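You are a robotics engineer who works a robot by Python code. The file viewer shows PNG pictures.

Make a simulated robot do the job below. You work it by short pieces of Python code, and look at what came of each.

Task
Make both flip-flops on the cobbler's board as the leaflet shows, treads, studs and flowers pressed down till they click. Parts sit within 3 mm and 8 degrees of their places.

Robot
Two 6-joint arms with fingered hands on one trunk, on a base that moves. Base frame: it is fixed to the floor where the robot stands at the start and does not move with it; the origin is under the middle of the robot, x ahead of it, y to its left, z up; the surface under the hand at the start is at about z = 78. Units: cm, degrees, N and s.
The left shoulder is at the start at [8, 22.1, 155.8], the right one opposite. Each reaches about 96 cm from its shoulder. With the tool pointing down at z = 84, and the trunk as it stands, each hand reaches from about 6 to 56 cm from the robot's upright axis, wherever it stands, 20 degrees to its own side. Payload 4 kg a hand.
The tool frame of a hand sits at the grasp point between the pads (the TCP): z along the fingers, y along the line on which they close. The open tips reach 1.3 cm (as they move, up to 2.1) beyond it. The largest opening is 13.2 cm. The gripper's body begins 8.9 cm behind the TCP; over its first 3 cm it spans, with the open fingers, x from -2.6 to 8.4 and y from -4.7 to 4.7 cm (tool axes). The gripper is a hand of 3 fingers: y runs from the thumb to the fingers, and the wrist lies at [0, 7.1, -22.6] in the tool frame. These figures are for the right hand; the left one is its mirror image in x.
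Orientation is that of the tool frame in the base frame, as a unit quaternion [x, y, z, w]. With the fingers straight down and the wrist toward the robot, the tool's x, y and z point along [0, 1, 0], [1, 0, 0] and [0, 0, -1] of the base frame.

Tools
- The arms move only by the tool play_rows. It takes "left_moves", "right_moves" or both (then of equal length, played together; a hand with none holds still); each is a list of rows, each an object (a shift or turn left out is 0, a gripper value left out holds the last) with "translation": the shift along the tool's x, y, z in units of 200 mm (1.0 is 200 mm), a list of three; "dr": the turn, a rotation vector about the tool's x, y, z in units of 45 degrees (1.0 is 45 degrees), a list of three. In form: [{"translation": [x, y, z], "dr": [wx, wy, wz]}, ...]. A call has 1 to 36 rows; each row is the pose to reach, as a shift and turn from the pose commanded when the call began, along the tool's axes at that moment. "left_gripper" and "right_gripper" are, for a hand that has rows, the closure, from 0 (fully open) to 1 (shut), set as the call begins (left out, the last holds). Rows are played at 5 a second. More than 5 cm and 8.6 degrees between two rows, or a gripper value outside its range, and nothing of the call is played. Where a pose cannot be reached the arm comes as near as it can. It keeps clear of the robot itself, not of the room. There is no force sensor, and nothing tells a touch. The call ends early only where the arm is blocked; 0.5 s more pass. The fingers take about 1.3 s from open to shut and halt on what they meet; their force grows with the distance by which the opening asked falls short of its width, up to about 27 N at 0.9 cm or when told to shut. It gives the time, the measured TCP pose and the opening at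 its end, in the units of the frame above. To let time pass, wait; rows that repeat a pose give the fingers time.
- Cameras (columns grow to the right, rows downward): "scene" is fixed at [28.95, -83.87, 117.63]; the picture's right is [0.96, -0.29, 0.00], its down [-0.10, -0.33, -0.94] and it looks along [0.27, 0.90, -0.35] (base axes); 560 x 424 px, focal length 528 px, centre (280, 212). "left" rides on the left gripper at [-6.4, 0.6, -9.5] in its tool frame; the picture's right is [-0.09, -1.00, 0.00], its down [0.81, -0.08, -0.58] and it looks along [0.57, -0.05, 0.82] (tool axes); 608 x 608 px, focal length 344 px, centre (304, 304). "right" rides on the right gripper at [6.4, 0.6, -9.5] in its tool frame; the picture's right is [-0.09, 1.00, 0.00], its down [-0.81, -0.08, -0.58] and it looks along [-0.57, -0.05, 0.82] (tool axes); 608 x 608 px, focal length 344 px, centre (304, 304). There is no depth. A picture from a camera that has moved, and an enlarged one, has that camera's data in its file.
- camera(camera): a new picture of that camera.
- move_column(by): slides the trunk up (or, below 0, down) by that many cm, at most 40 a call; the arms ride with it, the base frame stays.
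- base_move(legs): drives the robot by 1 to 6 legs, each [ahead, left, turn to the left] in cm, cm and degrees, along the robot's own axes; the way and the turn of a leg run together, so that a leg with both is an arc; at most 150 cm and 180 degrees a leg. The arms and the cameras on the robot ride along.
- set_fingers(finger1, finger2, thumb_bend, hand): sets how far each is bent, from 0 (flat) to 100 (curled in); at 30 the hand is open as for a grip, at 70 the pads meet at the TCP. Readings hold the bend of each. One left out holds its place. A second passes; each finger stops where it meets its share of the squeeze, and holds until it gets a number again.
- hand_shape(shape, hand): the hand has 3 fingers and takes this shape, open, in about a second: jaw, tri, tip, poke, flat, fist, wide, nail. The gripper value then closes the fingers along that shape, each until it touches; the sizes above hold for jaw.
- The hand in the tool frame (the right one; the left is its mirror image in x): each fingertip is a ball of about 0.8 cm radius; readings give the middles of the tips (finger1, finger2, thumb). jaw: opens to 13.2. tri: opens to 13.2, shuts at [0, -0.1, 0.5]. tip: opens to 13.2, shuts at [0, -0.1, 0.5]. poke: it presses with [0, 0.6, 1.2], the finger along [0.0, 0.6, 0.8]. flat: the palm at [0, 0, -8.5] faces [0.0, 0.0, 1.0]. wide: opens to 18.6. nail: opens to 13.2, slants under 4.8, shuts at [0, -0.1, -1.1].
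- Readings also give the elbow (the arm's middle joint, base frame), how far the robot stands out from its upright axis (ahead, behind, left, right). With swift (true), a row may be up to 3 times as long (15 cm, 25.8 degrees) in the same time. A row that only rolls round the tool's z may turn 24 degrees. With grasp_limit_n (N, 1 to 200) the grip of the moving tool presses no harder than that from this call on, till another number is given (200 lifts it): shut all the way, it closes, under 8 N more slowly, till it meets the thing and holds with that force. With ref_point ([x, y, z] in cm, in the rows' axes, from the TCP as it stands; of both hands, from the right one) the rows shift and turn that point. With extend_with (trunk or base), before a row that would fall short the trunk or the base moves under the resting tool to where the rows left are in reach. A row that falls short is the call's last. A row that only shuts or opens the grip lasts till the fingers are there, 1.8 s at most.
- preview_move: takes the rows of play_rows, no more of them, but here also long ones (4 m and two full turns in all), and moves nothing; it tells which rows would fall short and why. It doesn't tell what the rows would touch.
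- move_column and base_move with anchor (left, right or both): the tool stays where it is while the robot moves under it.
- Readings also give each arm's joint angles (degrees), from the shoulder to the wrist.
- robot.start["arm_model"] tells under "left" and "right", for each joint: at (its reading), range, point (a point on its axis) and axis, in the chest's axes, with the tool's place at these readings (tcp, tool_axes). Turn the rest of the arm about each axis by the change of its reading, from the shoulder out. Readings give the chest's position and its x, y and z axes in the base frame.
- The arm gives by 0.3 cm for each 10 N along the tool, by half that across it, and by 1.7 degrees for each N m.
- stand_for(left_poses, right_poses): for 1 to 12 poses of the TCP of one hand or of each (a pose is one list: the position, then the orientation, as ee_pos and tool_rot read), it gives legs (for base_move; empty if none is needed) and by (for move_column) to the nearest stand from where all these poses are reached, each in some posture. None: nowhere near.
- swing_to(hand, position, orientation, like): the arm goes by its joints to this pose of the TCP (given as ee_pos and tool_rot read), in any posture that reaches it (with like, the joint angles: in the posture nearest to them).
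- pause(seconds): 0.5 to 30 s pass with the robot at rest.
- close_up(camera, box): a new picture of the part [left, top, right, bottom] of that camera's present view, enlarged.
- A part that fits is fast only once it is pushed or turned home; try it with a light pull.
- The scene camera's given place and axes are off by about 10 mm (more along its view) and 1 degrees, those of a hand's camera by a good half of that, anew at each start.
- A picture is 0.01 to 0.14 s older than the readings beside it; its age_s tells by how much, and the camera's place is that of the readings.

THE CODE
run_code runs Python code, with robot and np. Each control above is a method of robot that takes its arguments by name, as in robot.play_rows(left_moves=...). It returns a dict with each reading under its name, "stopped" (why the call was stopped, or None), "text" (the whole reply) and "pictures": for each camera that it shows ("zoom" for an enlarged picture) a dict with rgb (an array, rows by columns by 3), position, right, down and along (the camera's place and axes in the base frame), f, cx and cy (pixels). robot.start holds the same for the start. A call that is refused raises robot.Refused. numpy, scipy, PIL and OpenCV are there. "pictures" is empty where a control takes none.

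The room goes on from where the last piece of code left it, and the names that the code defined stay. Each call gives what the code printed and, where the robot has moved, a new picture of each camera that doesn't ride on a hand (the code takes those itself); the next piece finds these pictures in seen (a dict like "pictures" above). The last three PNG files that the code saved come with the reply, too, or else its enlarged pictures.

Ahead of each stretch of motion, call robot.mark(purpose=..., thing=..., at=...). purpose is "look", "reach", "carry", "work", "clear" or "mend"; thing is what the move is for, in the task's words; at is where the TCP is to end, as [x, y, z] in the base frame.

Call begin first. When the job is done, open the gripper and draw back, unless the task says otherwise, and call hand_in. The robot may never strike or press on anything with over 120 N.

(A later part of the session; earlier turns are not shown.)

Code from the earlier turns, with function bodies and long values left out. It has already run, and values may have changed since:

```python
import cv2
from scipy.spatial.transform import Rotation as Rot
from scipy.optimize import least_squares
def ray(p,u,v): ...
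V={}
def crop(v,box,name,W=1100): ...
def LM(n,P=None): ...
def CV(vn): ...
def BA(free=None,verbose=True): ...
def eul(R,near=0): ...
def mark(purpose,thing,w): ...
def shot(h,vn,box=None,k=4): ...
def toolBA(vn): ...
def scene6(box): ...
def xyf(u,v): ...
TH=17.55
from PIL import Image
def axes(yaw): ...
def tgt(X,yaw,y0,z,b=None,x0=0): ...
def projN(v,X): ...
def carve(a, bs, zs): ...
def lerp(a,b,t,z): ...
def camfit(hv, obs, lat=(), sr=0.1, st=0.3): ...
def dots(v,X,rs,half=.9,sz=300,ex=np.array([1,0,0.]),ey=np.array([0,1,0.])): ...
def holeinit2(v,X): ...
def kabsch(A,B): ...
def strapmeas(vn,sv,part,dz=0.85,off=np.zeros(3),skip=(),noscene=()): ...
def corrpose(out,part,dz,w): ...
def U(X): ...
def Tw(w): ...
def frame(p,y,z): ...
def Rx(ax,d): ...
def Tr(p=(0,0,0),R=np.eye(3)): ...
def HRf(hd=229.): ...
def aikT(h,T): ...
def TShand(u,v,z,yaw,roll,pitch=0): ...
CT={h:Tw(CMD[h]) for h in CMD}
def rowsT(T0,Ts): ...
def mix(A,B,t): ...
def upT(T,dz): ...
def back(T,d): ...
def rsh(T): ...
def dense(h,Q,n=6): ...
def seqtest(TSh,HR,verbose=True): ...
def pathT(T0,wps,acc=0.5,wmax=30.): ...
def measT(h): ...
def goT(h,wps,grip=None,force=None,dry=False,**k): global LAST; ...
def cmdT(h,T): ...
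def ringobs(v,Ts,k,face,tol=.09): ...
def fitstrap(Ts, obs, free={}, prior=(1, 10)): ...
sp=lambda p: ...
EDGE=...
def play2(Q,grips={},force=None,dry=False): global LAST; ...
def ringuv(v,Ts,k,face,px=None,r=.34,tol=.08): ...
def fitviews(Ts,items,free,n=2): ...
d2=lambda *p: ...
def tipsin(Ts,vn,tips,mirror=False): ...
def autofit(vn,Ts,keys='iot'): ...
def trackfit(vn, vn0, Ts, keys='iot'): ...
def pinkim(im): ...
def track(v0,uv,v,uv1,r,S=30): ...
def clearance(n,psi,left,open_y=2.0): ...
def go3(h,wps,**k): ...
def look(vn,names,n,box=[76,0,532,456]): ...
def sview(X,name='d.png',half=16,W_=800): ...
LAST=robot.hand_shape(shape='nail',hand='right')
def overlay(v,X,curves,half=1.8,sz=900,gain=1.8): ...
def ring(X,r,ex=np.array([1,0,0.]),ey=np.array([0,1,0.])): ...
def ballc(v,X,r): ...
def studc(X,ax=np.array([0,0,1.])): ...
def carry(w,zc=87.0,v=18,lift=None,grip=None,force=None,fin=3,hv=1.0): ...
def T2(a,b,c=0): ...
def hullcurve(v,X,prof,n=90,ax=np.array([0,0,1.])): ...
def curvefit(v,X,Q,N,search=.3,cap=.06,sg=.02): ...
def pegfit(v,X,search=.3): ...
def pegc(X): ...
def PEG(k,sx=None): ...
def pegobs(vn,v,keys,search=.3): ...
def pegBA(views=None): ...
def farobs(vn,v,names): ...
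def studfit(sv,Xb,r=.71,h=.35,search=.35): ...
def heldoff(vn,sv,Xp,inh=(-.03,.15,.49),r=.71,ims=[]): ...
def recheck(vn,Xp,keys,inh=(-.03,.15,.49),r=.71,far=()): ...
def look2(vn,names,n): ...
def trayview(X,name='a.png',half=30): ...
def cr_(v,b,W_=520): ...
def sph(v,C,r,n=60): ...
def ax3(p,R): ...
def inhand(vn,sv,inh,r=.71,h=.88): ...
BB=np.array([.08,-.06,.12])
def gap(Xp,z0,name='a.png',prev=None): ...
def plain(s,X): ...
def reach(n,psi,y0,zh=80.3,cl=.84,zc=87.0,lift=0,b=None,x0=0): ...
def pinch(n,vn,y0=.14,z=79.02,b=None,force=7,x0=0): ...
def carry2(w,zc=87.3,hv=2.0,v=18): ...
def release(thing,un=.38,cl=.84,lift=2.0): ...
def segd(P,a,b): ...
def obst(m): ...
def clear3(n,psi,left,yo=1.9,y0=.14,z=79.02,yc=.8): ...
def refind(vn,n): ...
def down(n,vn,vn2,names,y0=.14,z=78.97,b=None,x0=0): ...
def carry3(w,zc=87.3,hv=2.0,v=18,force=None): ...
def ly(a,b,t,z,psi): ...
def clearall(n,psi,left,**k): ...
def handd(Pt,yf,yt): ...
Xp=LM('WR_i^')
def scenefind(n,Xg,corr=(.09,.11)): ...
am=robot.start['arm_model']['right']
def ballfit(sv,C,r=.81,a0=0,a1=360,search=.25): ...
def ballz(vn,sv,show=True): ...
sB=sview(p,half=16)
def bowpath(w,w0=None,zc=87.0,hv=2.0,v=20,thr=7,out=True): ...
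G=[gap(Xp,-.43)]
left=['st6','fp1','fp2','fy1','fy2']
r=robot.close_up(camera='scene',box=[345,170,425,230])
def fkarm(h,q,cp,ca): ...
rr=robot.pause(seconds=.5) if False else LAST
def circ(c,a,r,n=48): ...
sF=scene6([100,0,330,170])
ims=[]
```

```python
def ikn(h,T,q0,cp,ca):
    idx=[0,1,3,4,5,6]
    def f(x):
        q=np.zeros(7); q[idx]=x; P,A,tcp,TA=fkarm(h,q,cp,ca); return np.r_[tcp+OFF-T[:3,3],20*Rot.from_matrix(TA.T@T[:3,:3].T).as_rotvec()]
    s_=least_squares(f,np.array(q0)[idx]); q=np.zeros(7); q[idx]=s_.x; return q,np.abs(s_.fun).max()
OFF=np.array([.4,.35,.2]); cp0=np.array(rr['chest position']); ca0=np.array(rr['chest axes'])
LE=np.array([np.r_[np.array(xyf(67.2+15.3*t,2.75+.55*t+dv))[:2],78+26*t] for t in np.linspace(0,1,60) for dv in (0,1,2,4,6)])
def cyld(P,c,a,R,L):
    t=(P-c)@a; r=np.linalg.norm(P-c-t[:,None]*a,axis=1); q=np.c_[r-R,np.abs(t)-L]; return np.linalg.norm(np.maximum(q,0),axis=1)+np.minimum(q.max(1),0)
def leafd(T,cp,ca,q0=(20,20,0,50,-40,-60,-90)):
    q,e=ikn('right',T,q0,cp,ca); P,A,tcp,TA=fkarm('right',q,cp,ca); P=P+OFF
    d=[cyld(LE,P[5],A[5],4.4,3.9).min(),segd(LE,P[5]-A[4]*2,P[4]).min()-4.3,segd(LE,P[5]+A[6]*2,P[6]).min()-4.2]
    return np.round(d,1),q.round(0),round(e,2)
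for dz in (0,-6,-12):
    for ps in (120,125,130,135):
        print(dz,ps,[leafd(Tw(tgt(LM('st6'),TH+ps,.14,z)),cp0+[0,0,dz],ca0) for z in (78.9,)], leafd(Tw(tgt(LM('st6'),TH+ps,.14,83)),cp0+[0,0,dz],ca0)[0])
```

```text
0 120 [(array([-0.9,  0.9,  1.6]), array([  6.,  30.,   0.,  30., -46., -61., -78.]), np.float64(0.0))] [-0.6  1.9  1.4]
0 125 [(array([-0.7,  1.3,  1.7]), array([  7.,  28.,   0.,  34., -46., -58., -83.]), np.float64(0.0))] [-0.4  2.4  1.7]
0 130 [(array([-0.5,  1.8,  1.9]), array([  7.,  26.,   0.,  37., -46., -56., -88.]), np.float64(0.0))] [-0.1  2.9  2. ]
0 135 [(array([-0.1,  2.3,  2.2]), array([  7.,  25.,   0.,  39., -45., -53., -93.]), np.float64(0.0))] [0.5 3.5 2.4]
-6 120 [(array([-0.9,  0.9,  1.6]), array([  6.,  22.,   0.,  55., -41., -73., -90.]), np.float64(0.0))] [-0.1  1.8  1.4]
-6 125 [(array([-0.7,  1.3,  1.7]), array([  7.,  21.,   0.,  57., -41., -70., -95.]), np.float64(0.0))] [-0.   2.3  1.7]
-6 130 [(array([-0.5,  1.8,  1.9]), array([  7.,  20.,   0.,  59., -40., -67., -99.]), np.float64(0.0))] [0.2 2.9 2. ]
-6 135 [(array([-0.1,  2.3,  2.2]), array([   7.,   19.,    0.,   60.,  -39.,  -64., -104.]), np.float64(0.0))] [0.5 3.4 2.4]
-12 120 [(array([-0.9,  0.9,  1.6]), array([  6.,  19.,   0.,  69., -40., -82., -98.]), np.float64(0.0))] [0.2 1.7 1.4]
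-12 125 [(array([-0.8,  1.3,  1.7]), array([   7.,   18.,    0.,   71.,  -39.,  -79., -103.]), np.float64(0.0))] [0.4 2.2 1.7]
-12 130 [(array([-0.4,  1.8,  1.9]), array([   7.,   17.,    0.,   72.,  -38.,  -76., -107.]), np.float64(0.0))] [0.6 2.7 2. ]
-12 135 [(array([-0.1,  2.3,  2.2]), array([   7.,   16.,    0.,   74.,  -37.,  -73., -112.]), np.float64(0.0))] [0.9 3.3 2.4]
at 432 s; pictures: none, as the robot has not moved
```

```python
def Tlean(X,psi,roll,tilt,inh):
    ex,ey=axes(TH+psi); R0=np.c_[ex,ey,[0,0,-1.]]
    R=R0@Rot.from_euler('x',tilt,degrees=True).as_matrix()@Rot.from_euler('y',-roll,degrees=True).as_matrix()
    T=np.eye(4); T[:3,:3]=R; T[:3,3]=X-R@np.array(inh); return T
T=Tlean(LM('st6'),120,7,5,(0,.14,-.6)); print('y axis',T[:3,1].round(2),'x axis',T[:3,0].round(2),eul(T[:3,:3],TH+120))
for ps in (115,120,125):
    for ro,ti in ((4,0),(5,0),(6,3),(7,5),(8,7),(5,3)):
        T=Tlean(LM('st6'),ps,ro,ti,(0,.14,-.6)); T2=T.copy(); T2[2,3]+=4.5
        print(ps,ro,ti,leafd(T,cp0,ca0)[0],leafd(T2,cp0,ca0)[0],aikT('right',T)[:2])
hv=CV('r73'); 
for px in [(150,725),(690,790),(190,672),(695,735)]:
    d=ray(hv,300+px[0]*1800/800,px[1]*1800/800); print(px,[U(hv['position']+d*(z-hv['position'][2])/d[2]).round(1) for z in (78.05,)])
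```

```text
y axis [-0.74  0.67 -0.09] x axis [-0.66 -0.74 -0.12] [138.163  -6.973   5.037]
115 4 0 [-0.7  1.5  1.8] [-0.1  2.7  1.9] (0, 'st')
115 5 0 [-0.5  1.8  1.9] [0.  3.  2.1] (2, 'st')
115 6 3 [-1.1  1.2  1.1] [-0.3  2.7  1.5] (2, 'st')
115 7 5 [-1.2  1.1  0.6] [-0.2  2.7  1.2] (3, 'st')
115 8 7 [-1.4  0.9  0.1] [-0.1  2.7  0.9] (3, 'st')
115 5 3 [-1.2  1.   0.9] [-0.4  2.4  1.2] (1, 'st')
120 4 0 [-0.4  2.   2.1] [0.3 3.3 2.3] (3, 'st')
120 5 0 [-0.1  2.3  2.3] [0.5 3.6 2.5] (5, 'st')
120 6 3 [-0.6  1.9  1.5] [0.3 3.4 2. ] (6, 'st')
120 7 5 [-0.7  1.8  1.1] [0.4 3.4 1.8] (6, 'st')
120 8 7 [-0.8  1.7  0.7] [0.5 3.5 1.6] (7, 'st')
120 5 3 [-0.8  1.6  1.3] [0.  3.1 1.8] (4, 'st')
125 4 0 [0.1 2.6 2.4] [0.8 3.8 2.7] (6, 'st')
125 5 0 [0.2 2.9 2.6] [1.1 4.2 3. ] (7, 'st')
125 6 3 [-0.1  2.6  2. ] [0.9 4.1 2.6] (8, 'st')
125 7 5 [-0.2  2.5  1.6] [1.1 4.2 2.4] (9, 'st')
125 8 7 [-0.2  2.5  1.4] [1.2 4.3 2.3] (10, 'st')
125 5 3 [-0.3  2.3  1.8] [0.6 3.7 2.3] (7, 'st')
(150, 725) [array([ 91. , -32.9,  78. ])]
(690, 790) [array([ 91. , -14.2,  78. ])]
(190, 672) [array([ 88.3, -31.7,  78. ])]
(695, 735) [array([ 88. , -15.5,  78. ])]
at 432 s; pictures: none, as the robot has not moved
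```

```python
Ed=np.array([np.r_[np.array(xyf(67.2+15.3*t,2.75+.55*t))[:2],78+26*t] for t in np.linspace(0,1,27)])
sL=scene6([280,60,360,205])
def ov2(v,P,box,W_):
    im=np.clip(v['rgb'][box[1]:box[3],box[0]:box[2]]*1.2,0,255).astype(np.uint8); k=W_/im.shape[0]; im=cv2.resize(im,None,fx=k,fy=k,interpolation=cv2.INTER_AREA)
    ok=((P-v['position'])@v['along'])>1
    for q in (projN(v,P[ok])-box[:2])*k: cv2.circle(im,(int(q[0]),int(q[1])),2,(0,255,0),-1)
    return im
Image.fromarray(np.hstack([ov2(sL,Ed,[280*6,60*6,360*6,205*6],900),ov2(CV('r71'),Ed,[950,1400,1550,2432],900),ov2(CV('r84'),Ed,[650,1800,1150,2432],900)])).save('a.png')
```

```text
at 432 s; pictures: a.png
```

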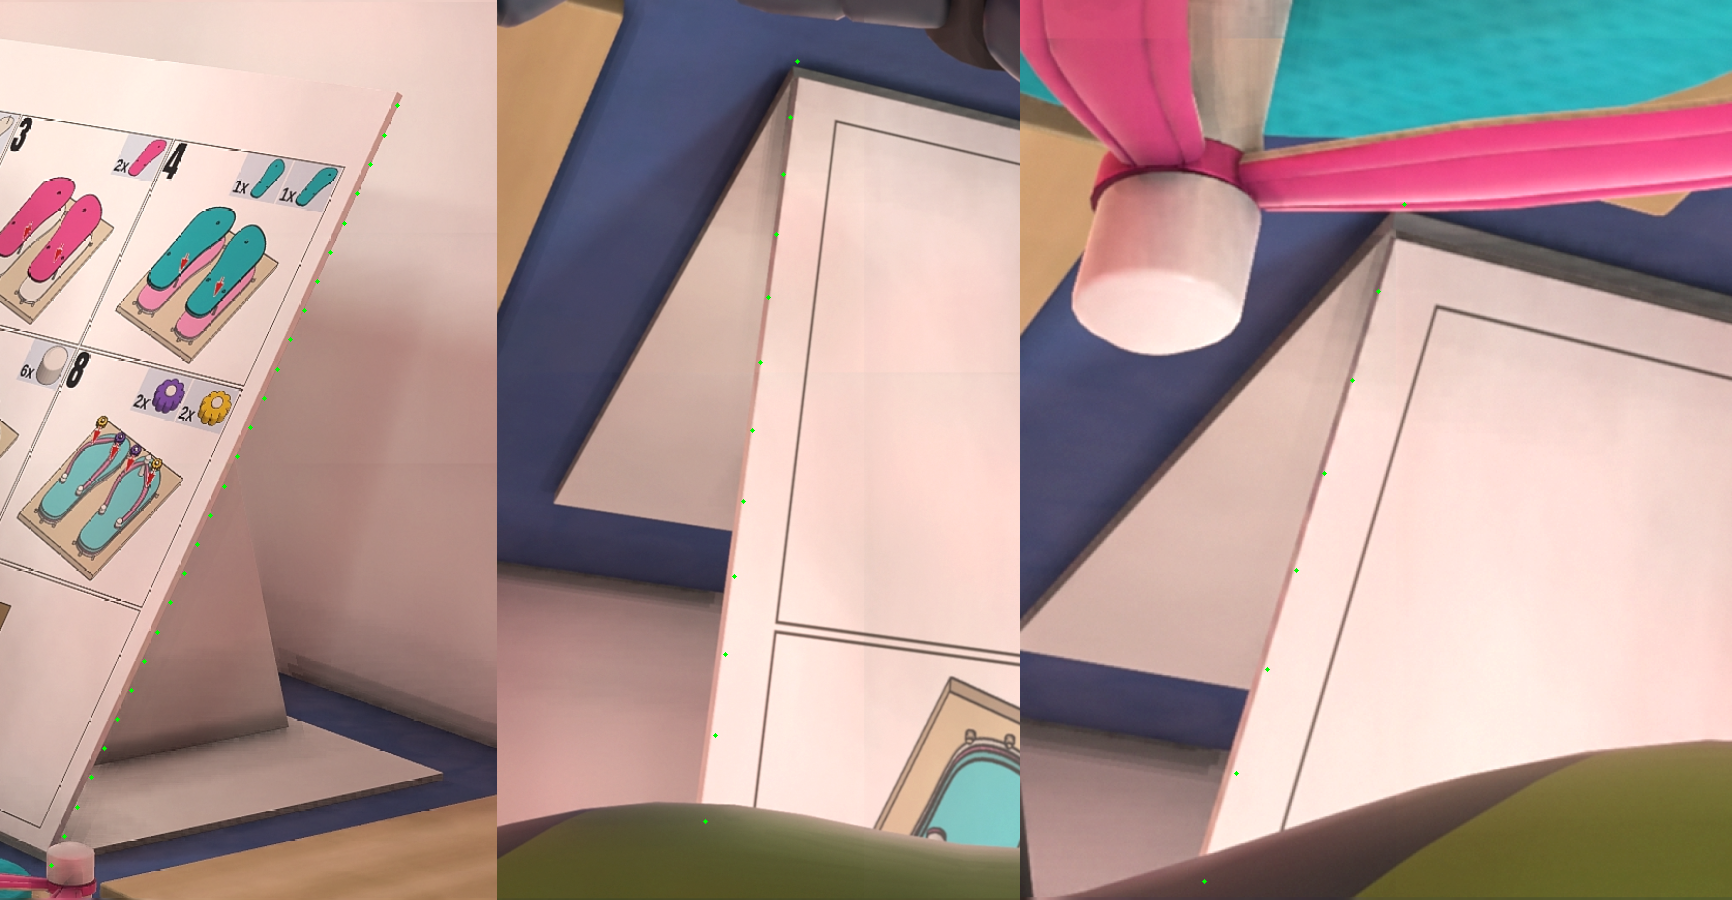

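```python
picks=[(sL,[280*6,60*6],900/870,0,[(396,93),(262,385),(55,835)]),(CV('r71'),[950,1400],900/1032,497,[(798,80),(735,540),(703,800)]),(CV('r84'),[650,1800],900/632,1020,[(1395,240),(1302,550),(1212,850)])]
def lres(x):
    A=np.r_[np.array(xyf(x[0],x[1]))[:2],78.3]; B=np.r_[np.array(xyf(x[2],x[3]))[:2],104.3]; r=[]
    for v,o,k,x0,pts in picks:
        for a,b in pts:
            d=ray(v,o[0]+(a-x0)/k,o[1]+b/k); n=np.cross(d,B-A); r.append((A-v['position'])@n/np.linalg.norm(n))
    return r
s_=least_squares(lres,[67,2.7,82,3]); print(s_.x.round(2),np.round(s_.fun,2)); x=s_.x
LE=np.array([np.r_[np.array(xyf(x[0]+(x[2]-x[0])*t+du,x[1]+(x[3]-x[1])*t+dv))[:2],78.3+26*t] for t in np.linspace(0,1,60) for dv in (0,1,2,4,6) for du in (0,.45)])
for ps in (125,130,135,140):
    for ro,ti in ((6,0),(8,0),(10,0),(8,4),(10,4),(12,6)):
        T=Tlean(LM('st6'),ps,ro,ti,(0,.14,-.6)); T2=T.copy(); T2[2,3]+=2.5
        print(ps,ro,ti,leafd(T,cp0,ca0)[0],leafd(T2,cp0,ca0)[0],aikT('right',T)[:2])
```

```text
[66.75  2.62 81.75  2.72] [ 0.   -0.    0.    0.01 -0.03  0.   -0.02  0.01  0.03]
125 6 0 [-0.1  2.4  2.3] [0.1 3.  2.3] (9, 'st')
125 8 0 [0.3 3.  2.7] [0.7 3.6 2.8] (11, 'st')
125 10 0 [0.9 3.6 3.1] [1.2 4.2 3.3] (13, 'st')
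125 8 4 [-0.3  2.2  1.6] [0.1 3.  1.8] (11, 'st')
125 10 4 [0.  2.8 2. ] [0.6 3.6 2.3] (13, 'st')
125 12 6 [0.3 3.1 2. ] [1.  4.  2.3] (14, 'st')
130 6 0 [0.3 3.  2.8] [0.7 3.6 2.8] (11, 'st')
130 8 0 [0.9 3.6 3.2] [1.3 4.2 3.3] (13, 'st')
130 10 0 [1.5 4.2 3.7] [1.9 4.9 3.8] (15, 'st')
130 8 4 [0.2 2.9 2.2] [0.7 3.7 2.4] (13, 'st')
130 10 4 [0.8 3.6 2.7] [1.3 4.3 2.9] (15, 'st')
130 12 6 [1.1 3.9 2.7] [1.7 4.7 3.1] (16, 'st')
135 6 0 [0.9 3.6 3.2] [1.3 4.2 3.3] (12, 'st')
135 8 0 [1.5 4.2 3.7] [1.9 4.8 3.9] (14, 'st')
135 10 0 [2.2 4.9 4.2] [2.6 5.5 4.4] (16, 'st')
135 8 4 [0.9 3.7 2.8] [1.4 4.4 3. ] (15, 'st')
135 10 4 [1.5 4.3 3.3] [2.  5.1 3.6] (17, 'st')
135 12 6 [1.9 4.7 3.5] [2.5 5.5 3.8] (18, 'st')
140 6 0 [1.5 4.2 3.7] [1.9 4.8 3.8] (14, 'st')
140 8 0 [2.2 4.9 4.3] [2.6 5.4 4.4] (16, 'st')
140 10 0 [2.8 5.5 4.8] [3.2 6.1 5. ] (17, 'st')
140 8 4 [1.6 4.4 3.4] [2.1 5.1 3.7] (16, 'st')
140 10 4 [2.2 5.1 4. ] [2.7 5.8 4.3] (18, 'st')
140 12 6 [2.7 5.5 4.2] [3.3 6.3 4.6] (20, 'st')
at 432 s; pictures: none, as the robot has not moved
```

```python
def shiftT(T,d): T=T.copy(); T[:3,3]+=d; return T
def slerpT(A,B,t,tr,z,d=(0,0,0)):
    T=np.eye(4); T[:3,3]=(1-t)*A[:3,3]+t*B[:3,3]+d; T[2,3]=z; T[:3,:3]=Rot.from_rotvec(Rot.from_matrix(B[:3,:3]@A[:3,:3].T).as_rotvec()*tr).as_matrix()@A[:3,:3]; return T
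Tg=shiftT(Tlean(LM('st6'),133,7,1.5,(.18,.14,-.72)),-np.array([.21,-.02,.12])); print(Tg[:3,3])
Th=shiftT(Tg,[0,0,4.2]); A=CT['right']
wpsT=[(slerpT(A,Th,.02,0,86),10),(slerpT(A,Th,.15,0,87.3),18),(slerpT(A,Th,.4,.15,87.5),18),(slerpT(A,Th,.7,.75,87),18),(slerpT(A,Th,.93,1,85.5),12),(shiftT(Th,[0,0,.8]),6),(Th,4)]
Ts=goT('right',wpsT,dry=True,wmax=30); print([(float(leafd(T,cp0,ca0)[0].min()),aikT('right',T)[0]) for T in Ts]); print(leafd(Tg,cp0,ca0))
```

```text
[83.32  18.938 78.744]
20 rows every row is in reach (14, 'el')
[(29.8, 21), (29.9, 20), (29.1, 20), (27.2, 20), (24.6, 15), (21.8, 14), (19.1, 16), (16.5, 20), (14.1, 25), (11.8, 31), (9.9, 37), (8.3, 43), (6.9, 47), (5.7, 44), (4.2, 39), (3.0, 35), (2.2, 31), (1.6, 28), (1.3, 26), (1.3, 26)]
(array([0.5, 3.2, 2.7]), array([  8.,  20.,   0.,  47., -46., -51., -88.]), np.float64(0.0))
at 432 s; pictures: scene
```

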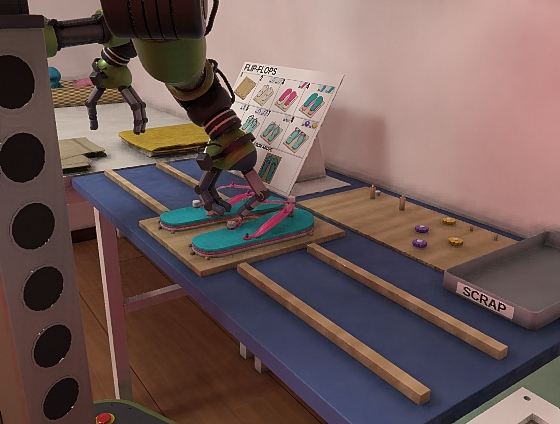

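```python
mark('reach','stud',Tg[:3,3]); goT('right',wpsT,wmax=30,grip=.86,force=5)
shot('right','r94'); crop(V['r94'],[0,0,2432,2432],'b.png',900)
r=robot.close_up(camera='scene',box=[250,20,510,217]); Image.fromarray(np.clip(cv2.resize(r['pictures']['zoom']['rgb'],None,fx=2,fy=2,interpolation=cv2.INTER_CUBIC)*1.3,0,255).astype(np.uint8)).save('a.png')
```

```text
20 rows every row is in reach (14, 'el')
right t 436.1 stop None meas-cmd [-0.   -0.04  0.03] [0.03 0.05 0.15] open 1.91 [[1.24, 1.85, -1.09], [-1.2, 1.78, -1.09], [-0.08, -1.91, -1.23]] [7.9, 15.3, 0.0, 61.9, -40.8, -57.9, -97.1]
r94 cam-derived pose - cmd [ 0.18  0.05  0.11  0.12 -0.07 -0.01]
at 436 s; pictures: scene, b.png, a.png
```

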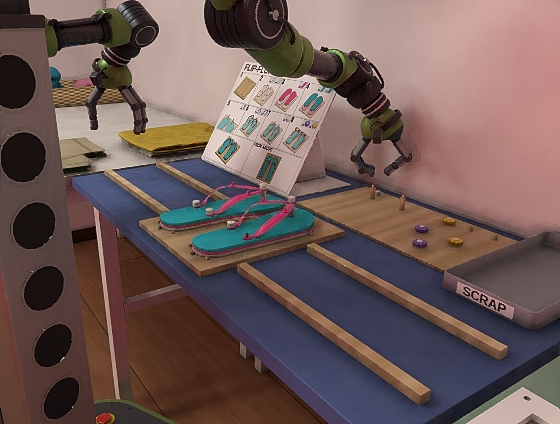

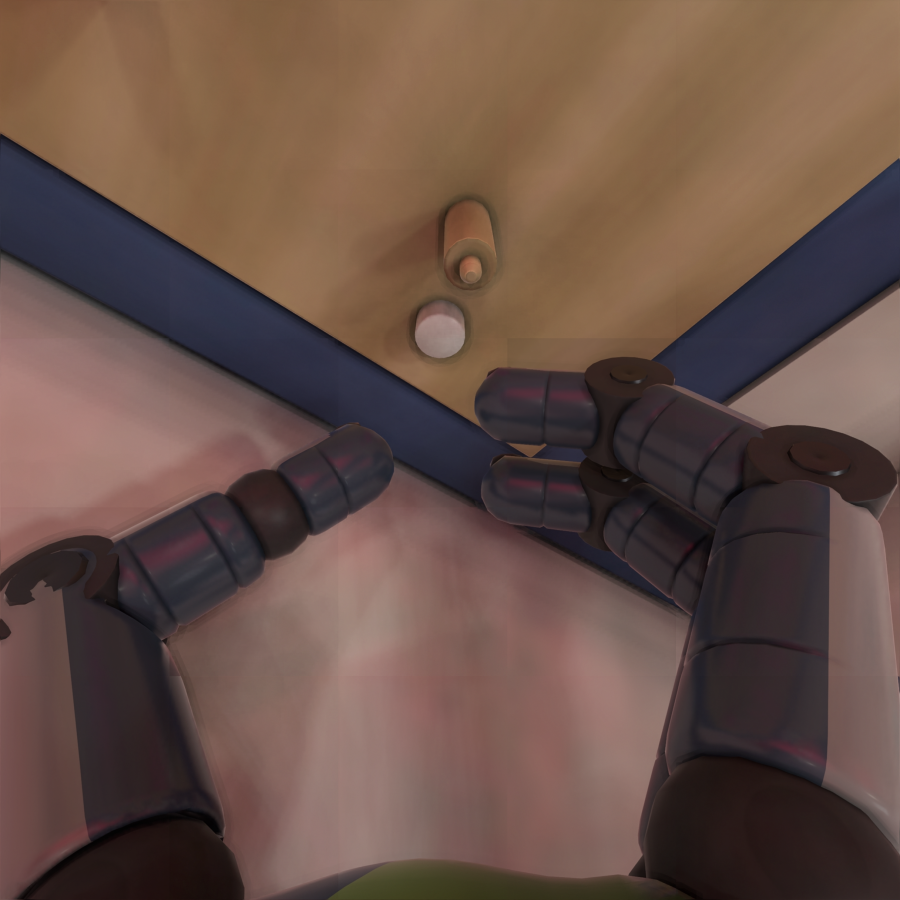

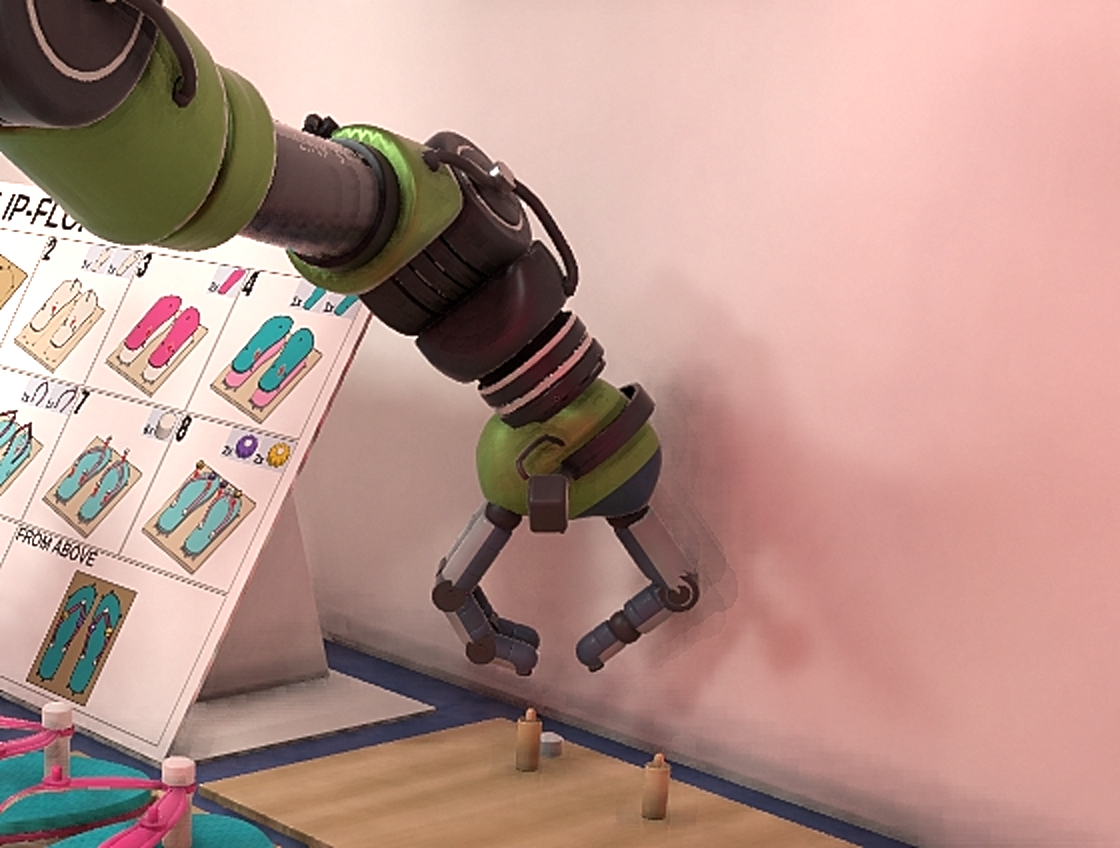

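```python
look2('r94',['st6'],'st6'); hv=CV('r94'); p,R=toolBA('r94'); sP=sview(LM('st6')+[0,0,2],half=24)
Pp=np.r_[np.array(xyf(82.35,-8.42))[:2],78.66]
cs=[(ring(Pp+[0,0,z],r),(0,255,0)) for r,z in((.68,0),(.68,3.0),(.15,3.7))]+[(ring(LM('st6')+[0,0,-.09],.71),(255,255,0))]
Image.fromarray(np.hstack([overlay(hv,Pp+[0,0,2],cs,3,750,1.8),overlay(sP,Pp+[0,0,2],cs,3,750,1.5)])).save('a.png')
P,A,tcp,TA=fkarm('right',LAST['right_joint angles'],np.array(LAST['chest position']),LAST['chest axes']); P=P+(p-tcp); print(p-tcp)
sF=scene6([310,35,410,135]); Image.fromarray(overlay(sF,P[5],[(circ(P[5]+A[5]*L,A[5],4.4),c) for L,c in((3.9,(0,255,0)),(-3.9,(255,255,0)))]+[(LE[::10],(255,0,0))],10,800,1.8)).save('b.png')
```

```text
st6 [-0.01 -0.04 -0.04] q 0.483; 
bias [ 0.19  0.1   0.13  0.12 -0.1  -0.02] TCP z 83.07 st6 in tool [0.79 0.18 3.45]
[ 0.321  0.367 -0.22 ]
at 436 s; pictures: d.png, a.png, b.png
```

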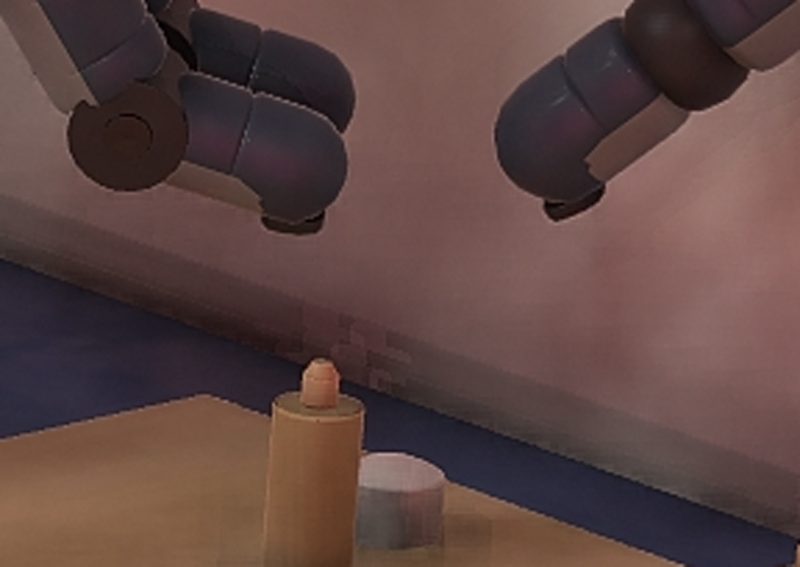

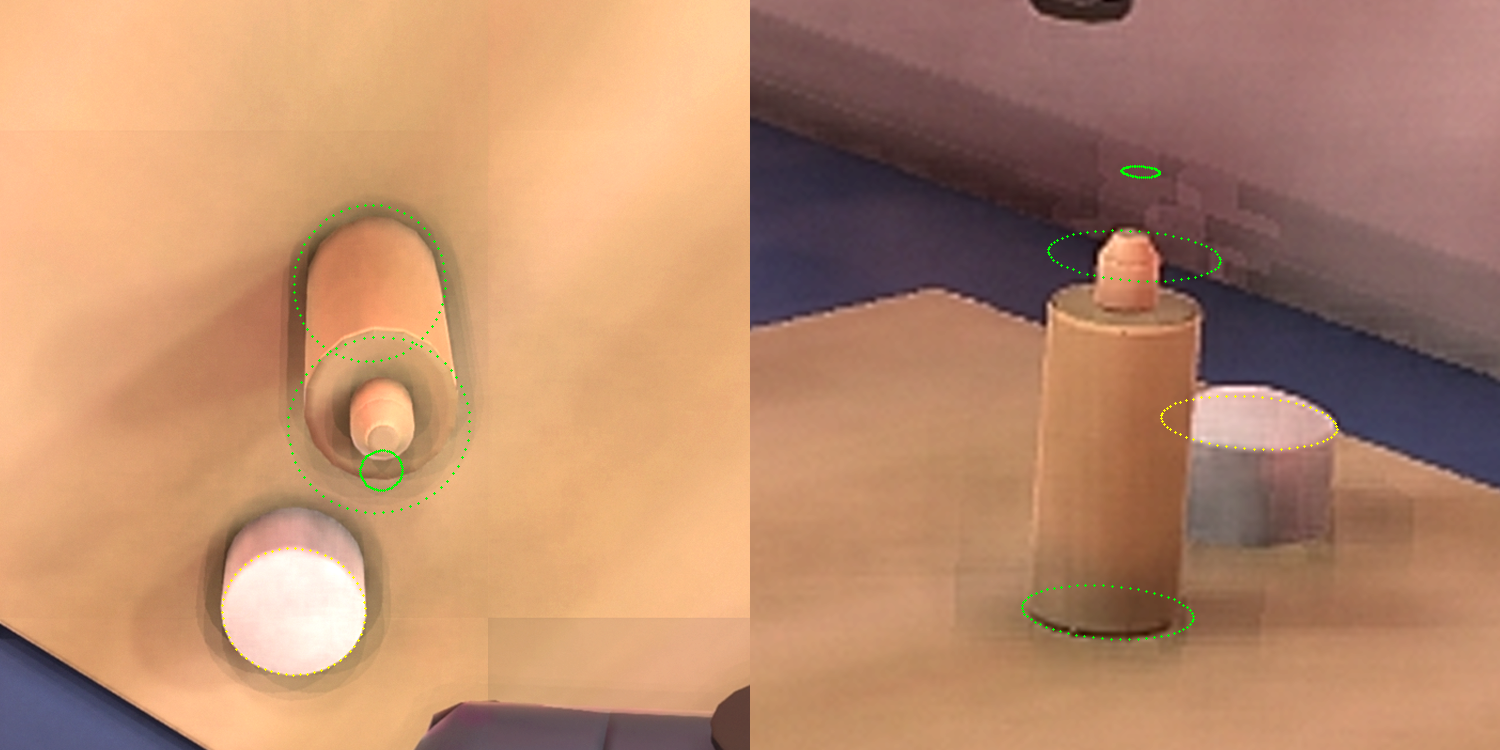

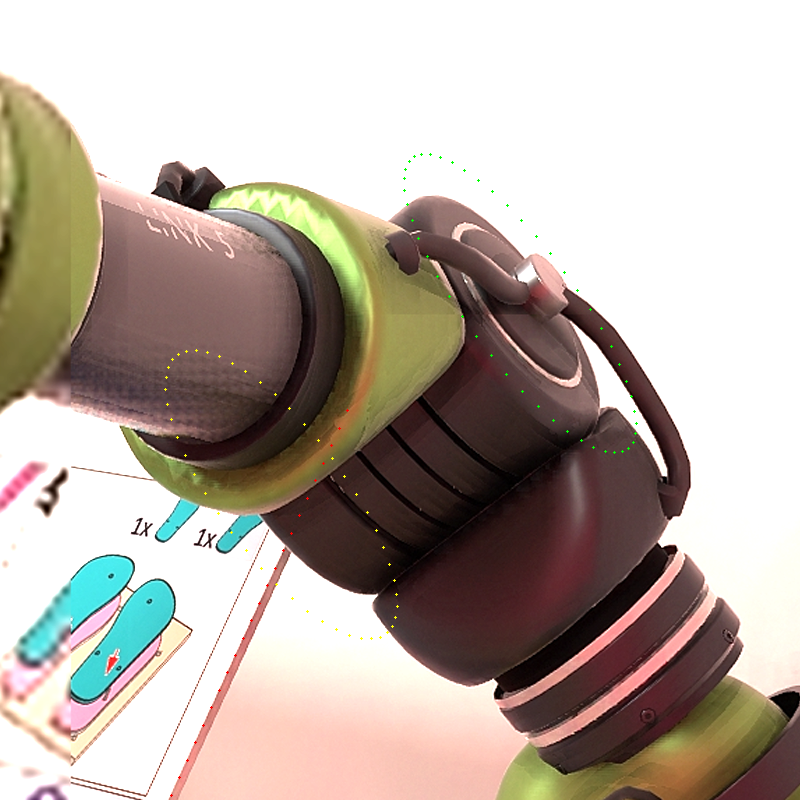

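```python
def leafd(T,cp,ca,q0=(20,20,0,50,-40,-60,-90)):
    q,e=ikn('right',T,q0,cp,ca); P,A,tcp,TA=fkarm('right',q,cp,ca); P=P+OFF
    d=[cyld(LE,P[5],A[5],3.7,3.8).min(),cyld(LE,P[5]-A[4]*3.5,A[4],4.0,2.5).min(),cyld(LE,P[5]+A[6]*4.3,A[6],4.0,1.8).min()]
    return np.round(d,1),q.round(0),round(e,2)
for ps in (130,133,136,139):
    print(ps,[(ro,ti,leafd(Tlean(LM('st6'),ps,ro,ti,(.12,.14,-.62)),cp0,ca0)[0].tolist(),aikT('right',Tlean(LM('st6'),ps,ro,ti,(.12,.14,-.62)))[0]) for ro,ti in((0,0),(2,0),(3,1.5),(4,2))])
```

```text
130 [(0, 0, [-0.4, 1.8, 3.6], 1), (2, 0, [-0.1, 2.5, 3.7], 5), (3, 1.5, [-0.1, 2.8, 3.4], 7), (4, 2, [0.0, 3.2, 3.3], 8)]
133 [(0, 0, [-0.3, 2.2, 3.6], 3), (2, 0, [0.1, 2.8, 3.7], 6), (3, 1.5, [0.0, 3.2, 3.4], 8), (4, 2, [0.2, 3.5, 3.4], 9)]
136 [(0, 0, [-0.1, 2.5, 3.6], 5), (2, 0, [0.4, 3.2, 3.8], 8), (3, 1.5, [0.4, 3.5, 3.5], 9), (4, 2, [0.6, 3.8, 3.5], 11)]
139 [(0, 0, [0.1, 2.8, 3.6], 6), (2, 0, [0.7, 3.5, 3.8], 9), (3, 1.5, [0.7, 3.8, 3.6], 11), (4, 2, [0.9, 4.1, 3.6], 12)]
at 436 s; pictures: none, as the robot has not moved
```

```python
b=np.array([.2,.04,.12]); Tg=shiftT(Tlean(LM('st6'),136,5,3,(.17,.14,-.66)),-b); print(leafd(shiftT(Tg,b),cp0,ca0))
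goT('right',[(shiftT(Tg,[0,0,3.4]),3),(shiftT(Tg,[0,0,1.3]),4)],wmax=15)
shot('right','r95',[76,0,532,456]); crop(V['r95'],[700,500,1700,1500],'b.png',800); look2('r95',['st6'],'st6'); sP=sview(LM('st6')+[0,0,1.5],half=20); ballz('r95',sP)
```

```text
(array([0.7, 4.1, 3.4]), array([  7.,  20.,   0.,  46., -48., -50., -90.]), np.float64(0.0))
7 rows every row is in reach (17, 'st')
right t 438.3 stop None meas-cmd [ 0.1  -0.01  0.14] [ 0.31 -0.23  0.14] open 1.91 [[1.24, 1.85, -1.09], [-1.2, 1.78, -1.09], [-0.08, -1.91, -1.23]] [7.2, 17.4, 0.0, 53.6, -45.4, -52.8, -94.1]
r95 cam-derived pose - cmd [ 0.06  0.07  0.24  0.26 -0.3   0.15]
st6 [-0.03  0.05  0.02] q 0.480; 
bias [ 0.09  0.02  0.22  0.25 -0.28  0.16] TCP z 80.32 st6 in tool [0.23 0.13 0.74]
tip 0 pred z 81.19 fit z 81.26 lat [ 0.04 -0.02] sc 38
tip 2 pred z 81.65 fit z 81.55 lat [-0.14  0.08] sc 35
at 438 s; pictures: scene, b.png, d.png, a.png
```

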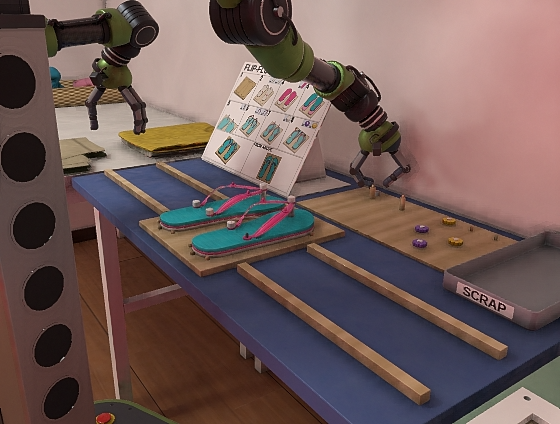

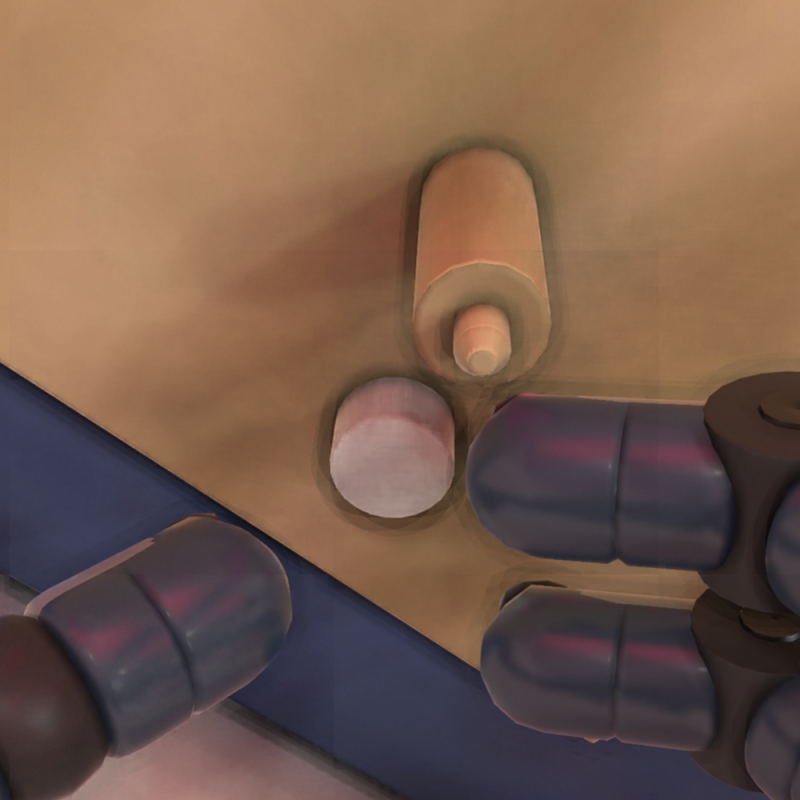

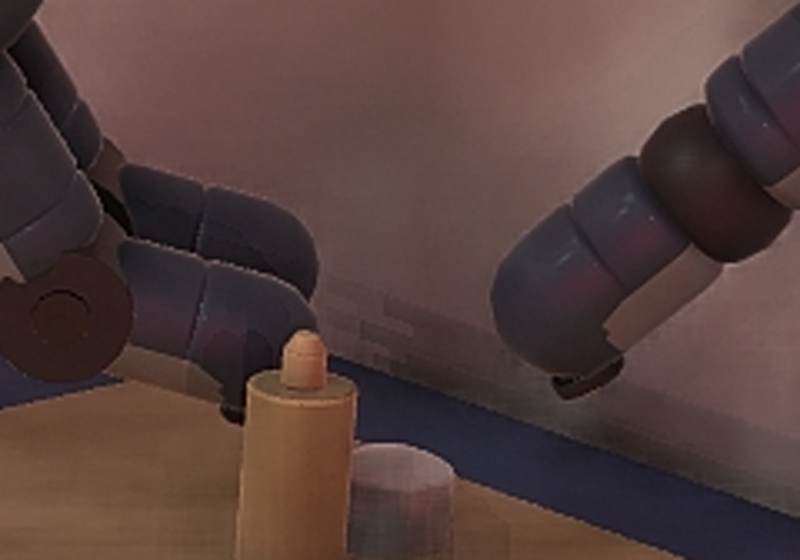

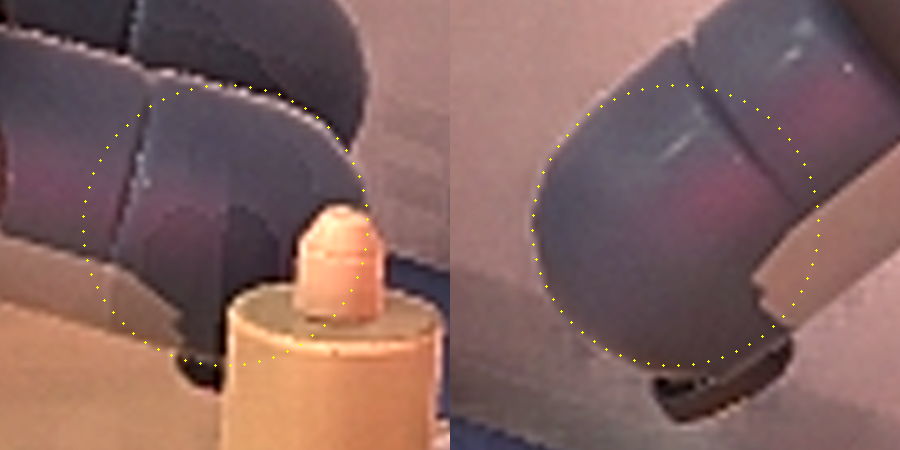

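```python
ex,ey=axes(TH+136); goT('right',[(shiftT(CT['right'],-.07*ey-.03*ex+[0,0,-1.37]),3)])
shot('right','r96',[76,0,532,456]); crop(V['r96'],[700,500,1700,1500],'b.png',700); look2('r96',['st6'],'st6'); sP=sview(LM('st6')+[0,0,.5],half=20); ballz('r96',sP)
```

```text
5 rows every row is in reach (11, 'st')
right t 439.8 stop None meas-cmd [ 0.16 -0.13  0.06] [ 0.31 -0.23  0.14] open 1.91 [[1.24, 1.85, -1.09], [-1.2, 1.78, -1.09], [-0.08, -1.91, -1.23]] [7.4, 19.1, 0.0, 48.4, -47.4, -50.3, -91.0]
r96 cam-derived pose - cmd [ 0.17  0.01  0.19  0.23 -0.35  0.1 ]
st6 [0.03 0.   0.01] q 0.476; 
bias [ 0.14  0.01  0.17  0.23 -0.34  0.09] TCP z 78.90 st6 in tool [ 0.14  0.17 -0.68]
tip 0 pred z 79.77 fit z 79.86 lat [-0.06  0.03] sc 13
tip 2 pred z 80.23 fit z 80.09 lat [-0.16  0.09] sc 20
at 440 s; pictures: scene, b.png, d.png, a.png
```

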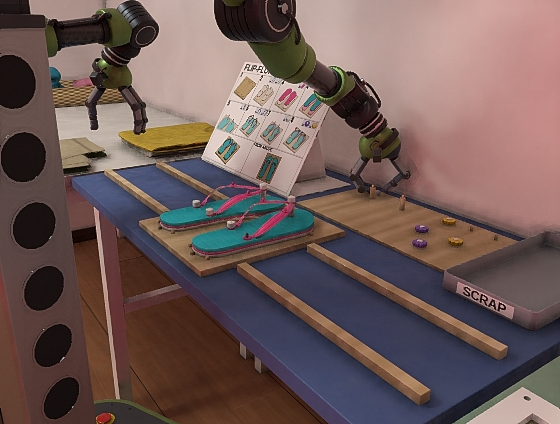

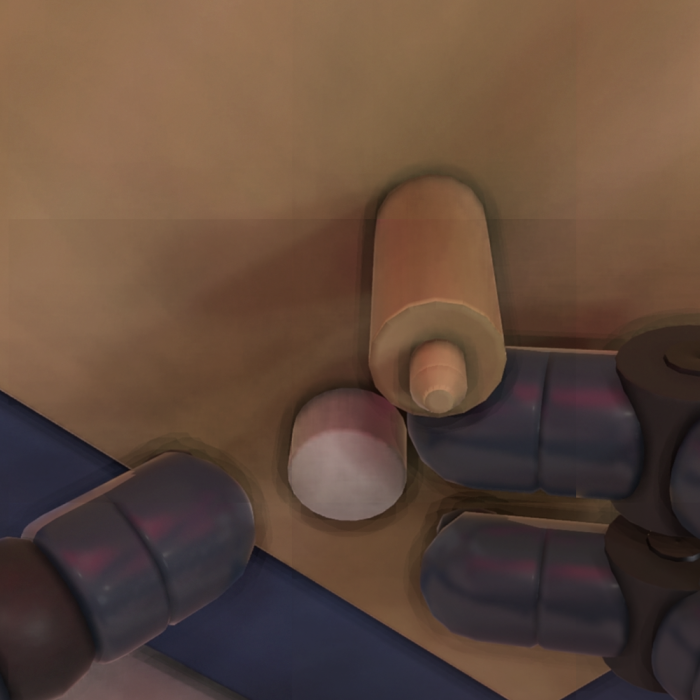

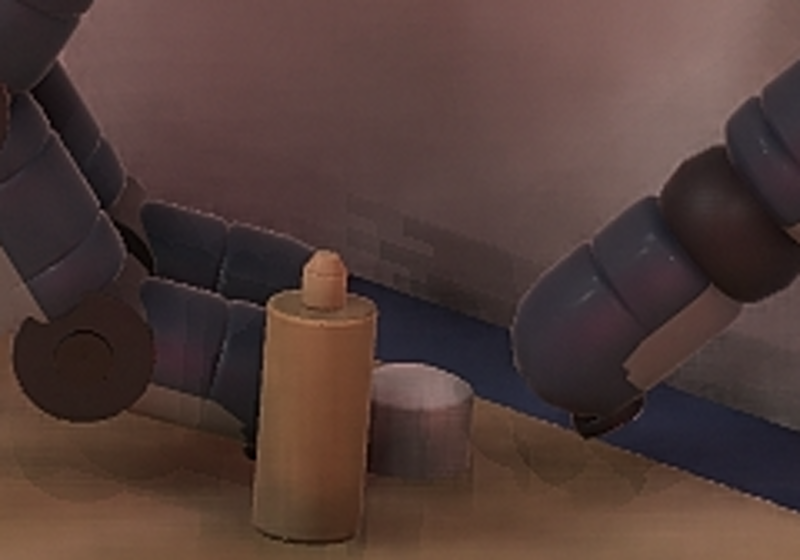

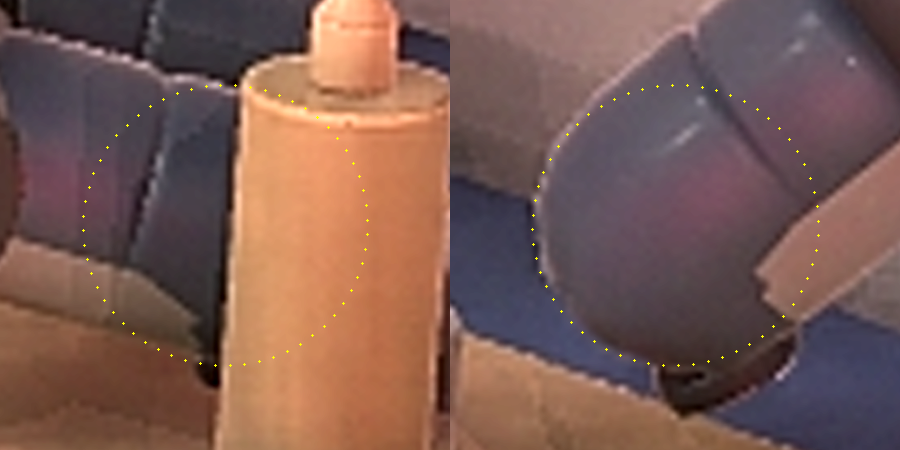

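```python
def gripT(cl,f,n=2):
    global LAST
    LAST=robot.play_rows(right_moves=[{}]*n,right_gripper=cl,grasp_limit_n=f); print(LAST['time'],LAST['stopped'],LAST['right_ee_pos'],LAST['right_opening'],LAST['right_fingertips'])
gripT(1.0,5)
shot('right','r97',[76,0,532,456]); crop(V['r97'],[850,750,1650,1450],'b.png',700); sP=sview(LM('st6')+[0,0,.5],half=16)
```

```text
441.4 None [83.48, 18.76, 79.06] 0.0 [[1.22, 0.86, -1.0], [-1.17, 0.8, -0.99], [0.02, -0.72, -1.22]]
r97 cam-derived pose - cmd [ 0.13 -0.15  0.31  0.26 -0.31  0.21]
at 441 s; pictures: scene, b.png, d.png
```

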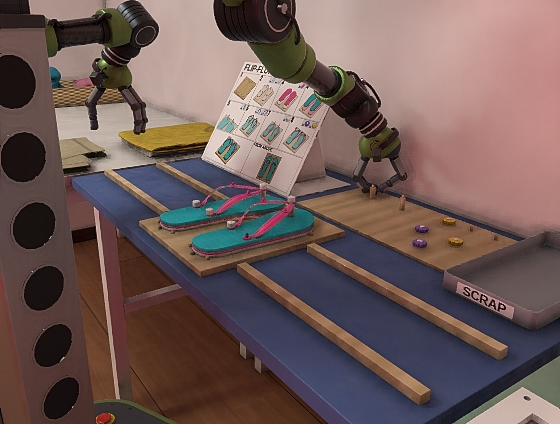

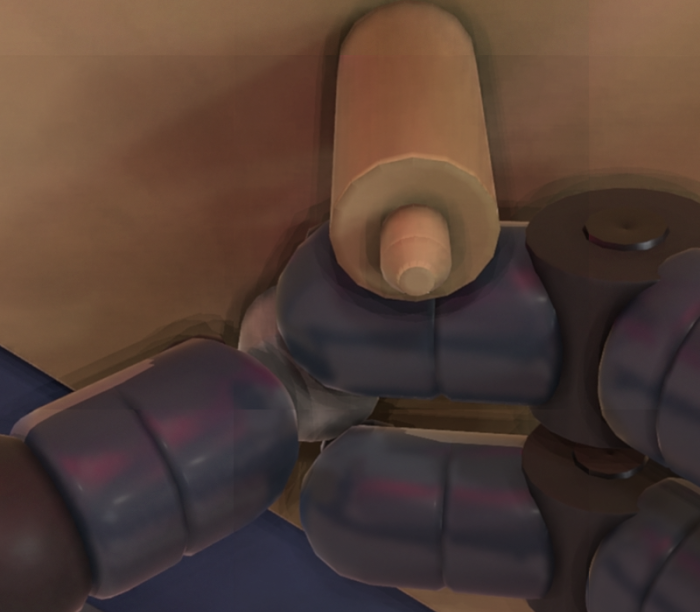

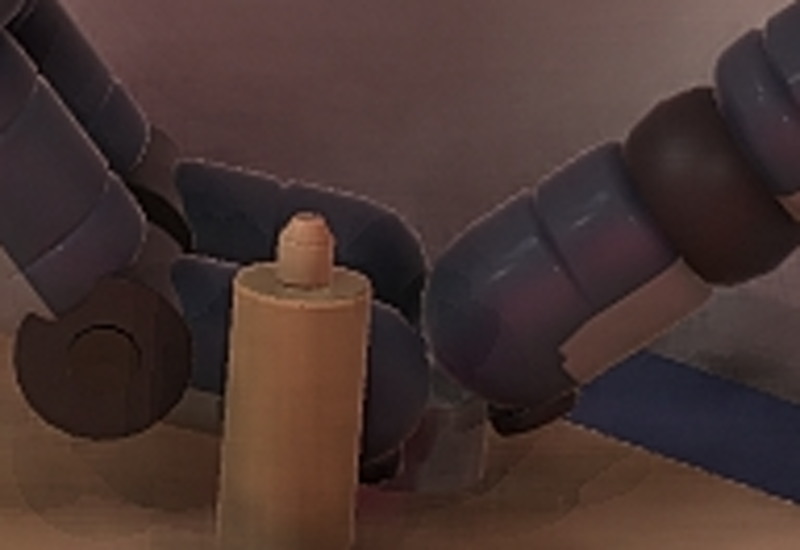

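```python
Xp=LM('WR_o^'); mark('carry','stud',tgt(Xp,TH+118,.2,Xp[2]-.1,b=BB)); A=CT['right']
goT('right',[(shiftT(A,[0,0,.45]),1.0),(shiftT(A,-.05*ex+[0,0,1.5]),4),(shiftT(A,-.05*ex+[0,0,4.6]),7)])
shot('right','r98',[76,0,532,456]); BA(free=['e_r98'],verbose=False); p,R=toolBA('r98'); sB=sview(p,half=16); inhand('r98',sB,(0,.2,.38))
```

```text
9 rows every row is in reach (12, 'st')
right t 443.5 stop None meas-cmd [-0.07 -0.07  0.  ] [ 0.2  -0.3   0.29] open 0.0 [[1.2, 0.81, -0.97], [-1.17, 0.8, -0.99], [0.02, -0.72, -1.22]] [7.3, 15.1, 0.0, 62.4, -42.3, -57.5, -99.6]
r98 cam-derived pose - cmd [-0.01  0.1   0.02  0.2  -0.29  0.18]
Traceback (most recent call last):
  File "code287", line 3, in <module>
    shot('right','r98',[76,0,532,456]); BA(free=['e_r98'],verbose=False); p,R=toolBA('r98'); sB=sview(p,half=16); inhand('r98',sB,(0,.2,.38))
                                        ~~^^^^^^^^^^^^^^^^^^^^^^^^^^^^^^
ValueError: need at least one array to concatenate
at 443 s; pictures: scene, 3407_zoom.png, 3408_zoom.png, 3409_zoom.png
```

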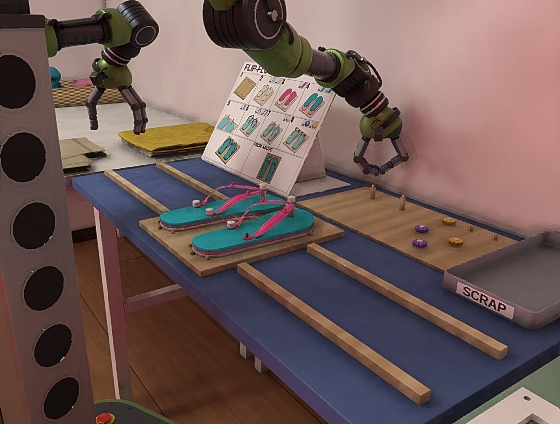

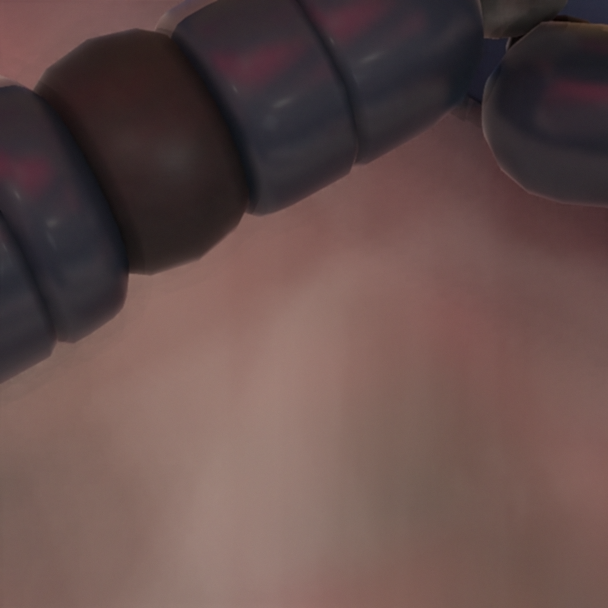

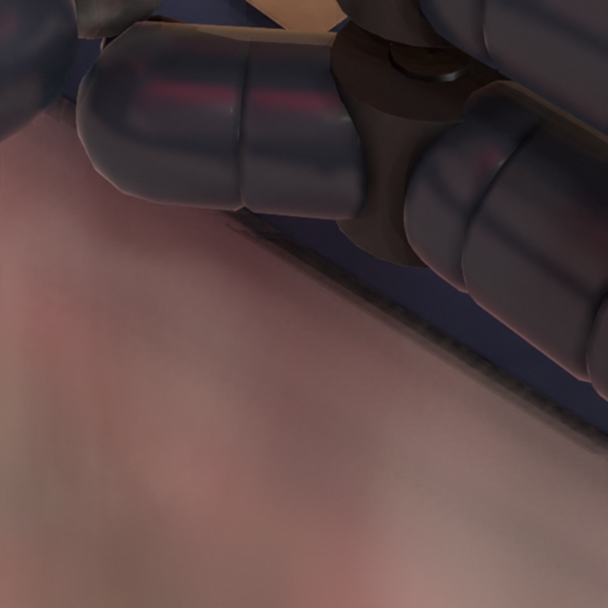

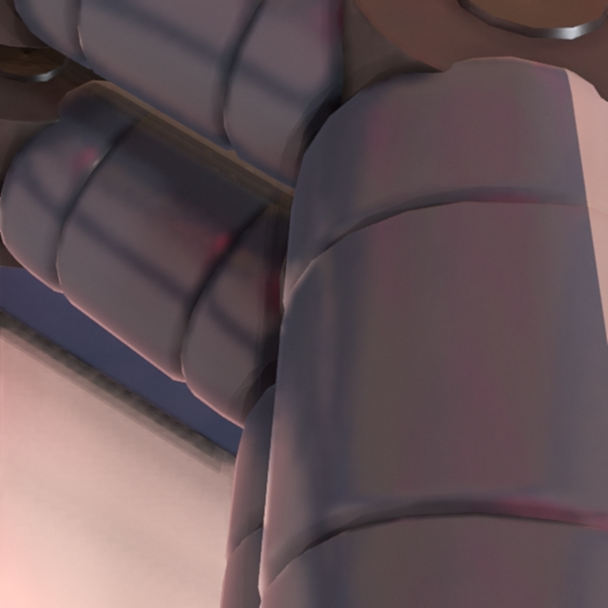

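```python
p,R=toolBA('r98'); sB=sview(p,half=16); inhand('r98',sB,(0,.2,.38))
```

```text
at 443 s; pictures: d.png, a.png
```

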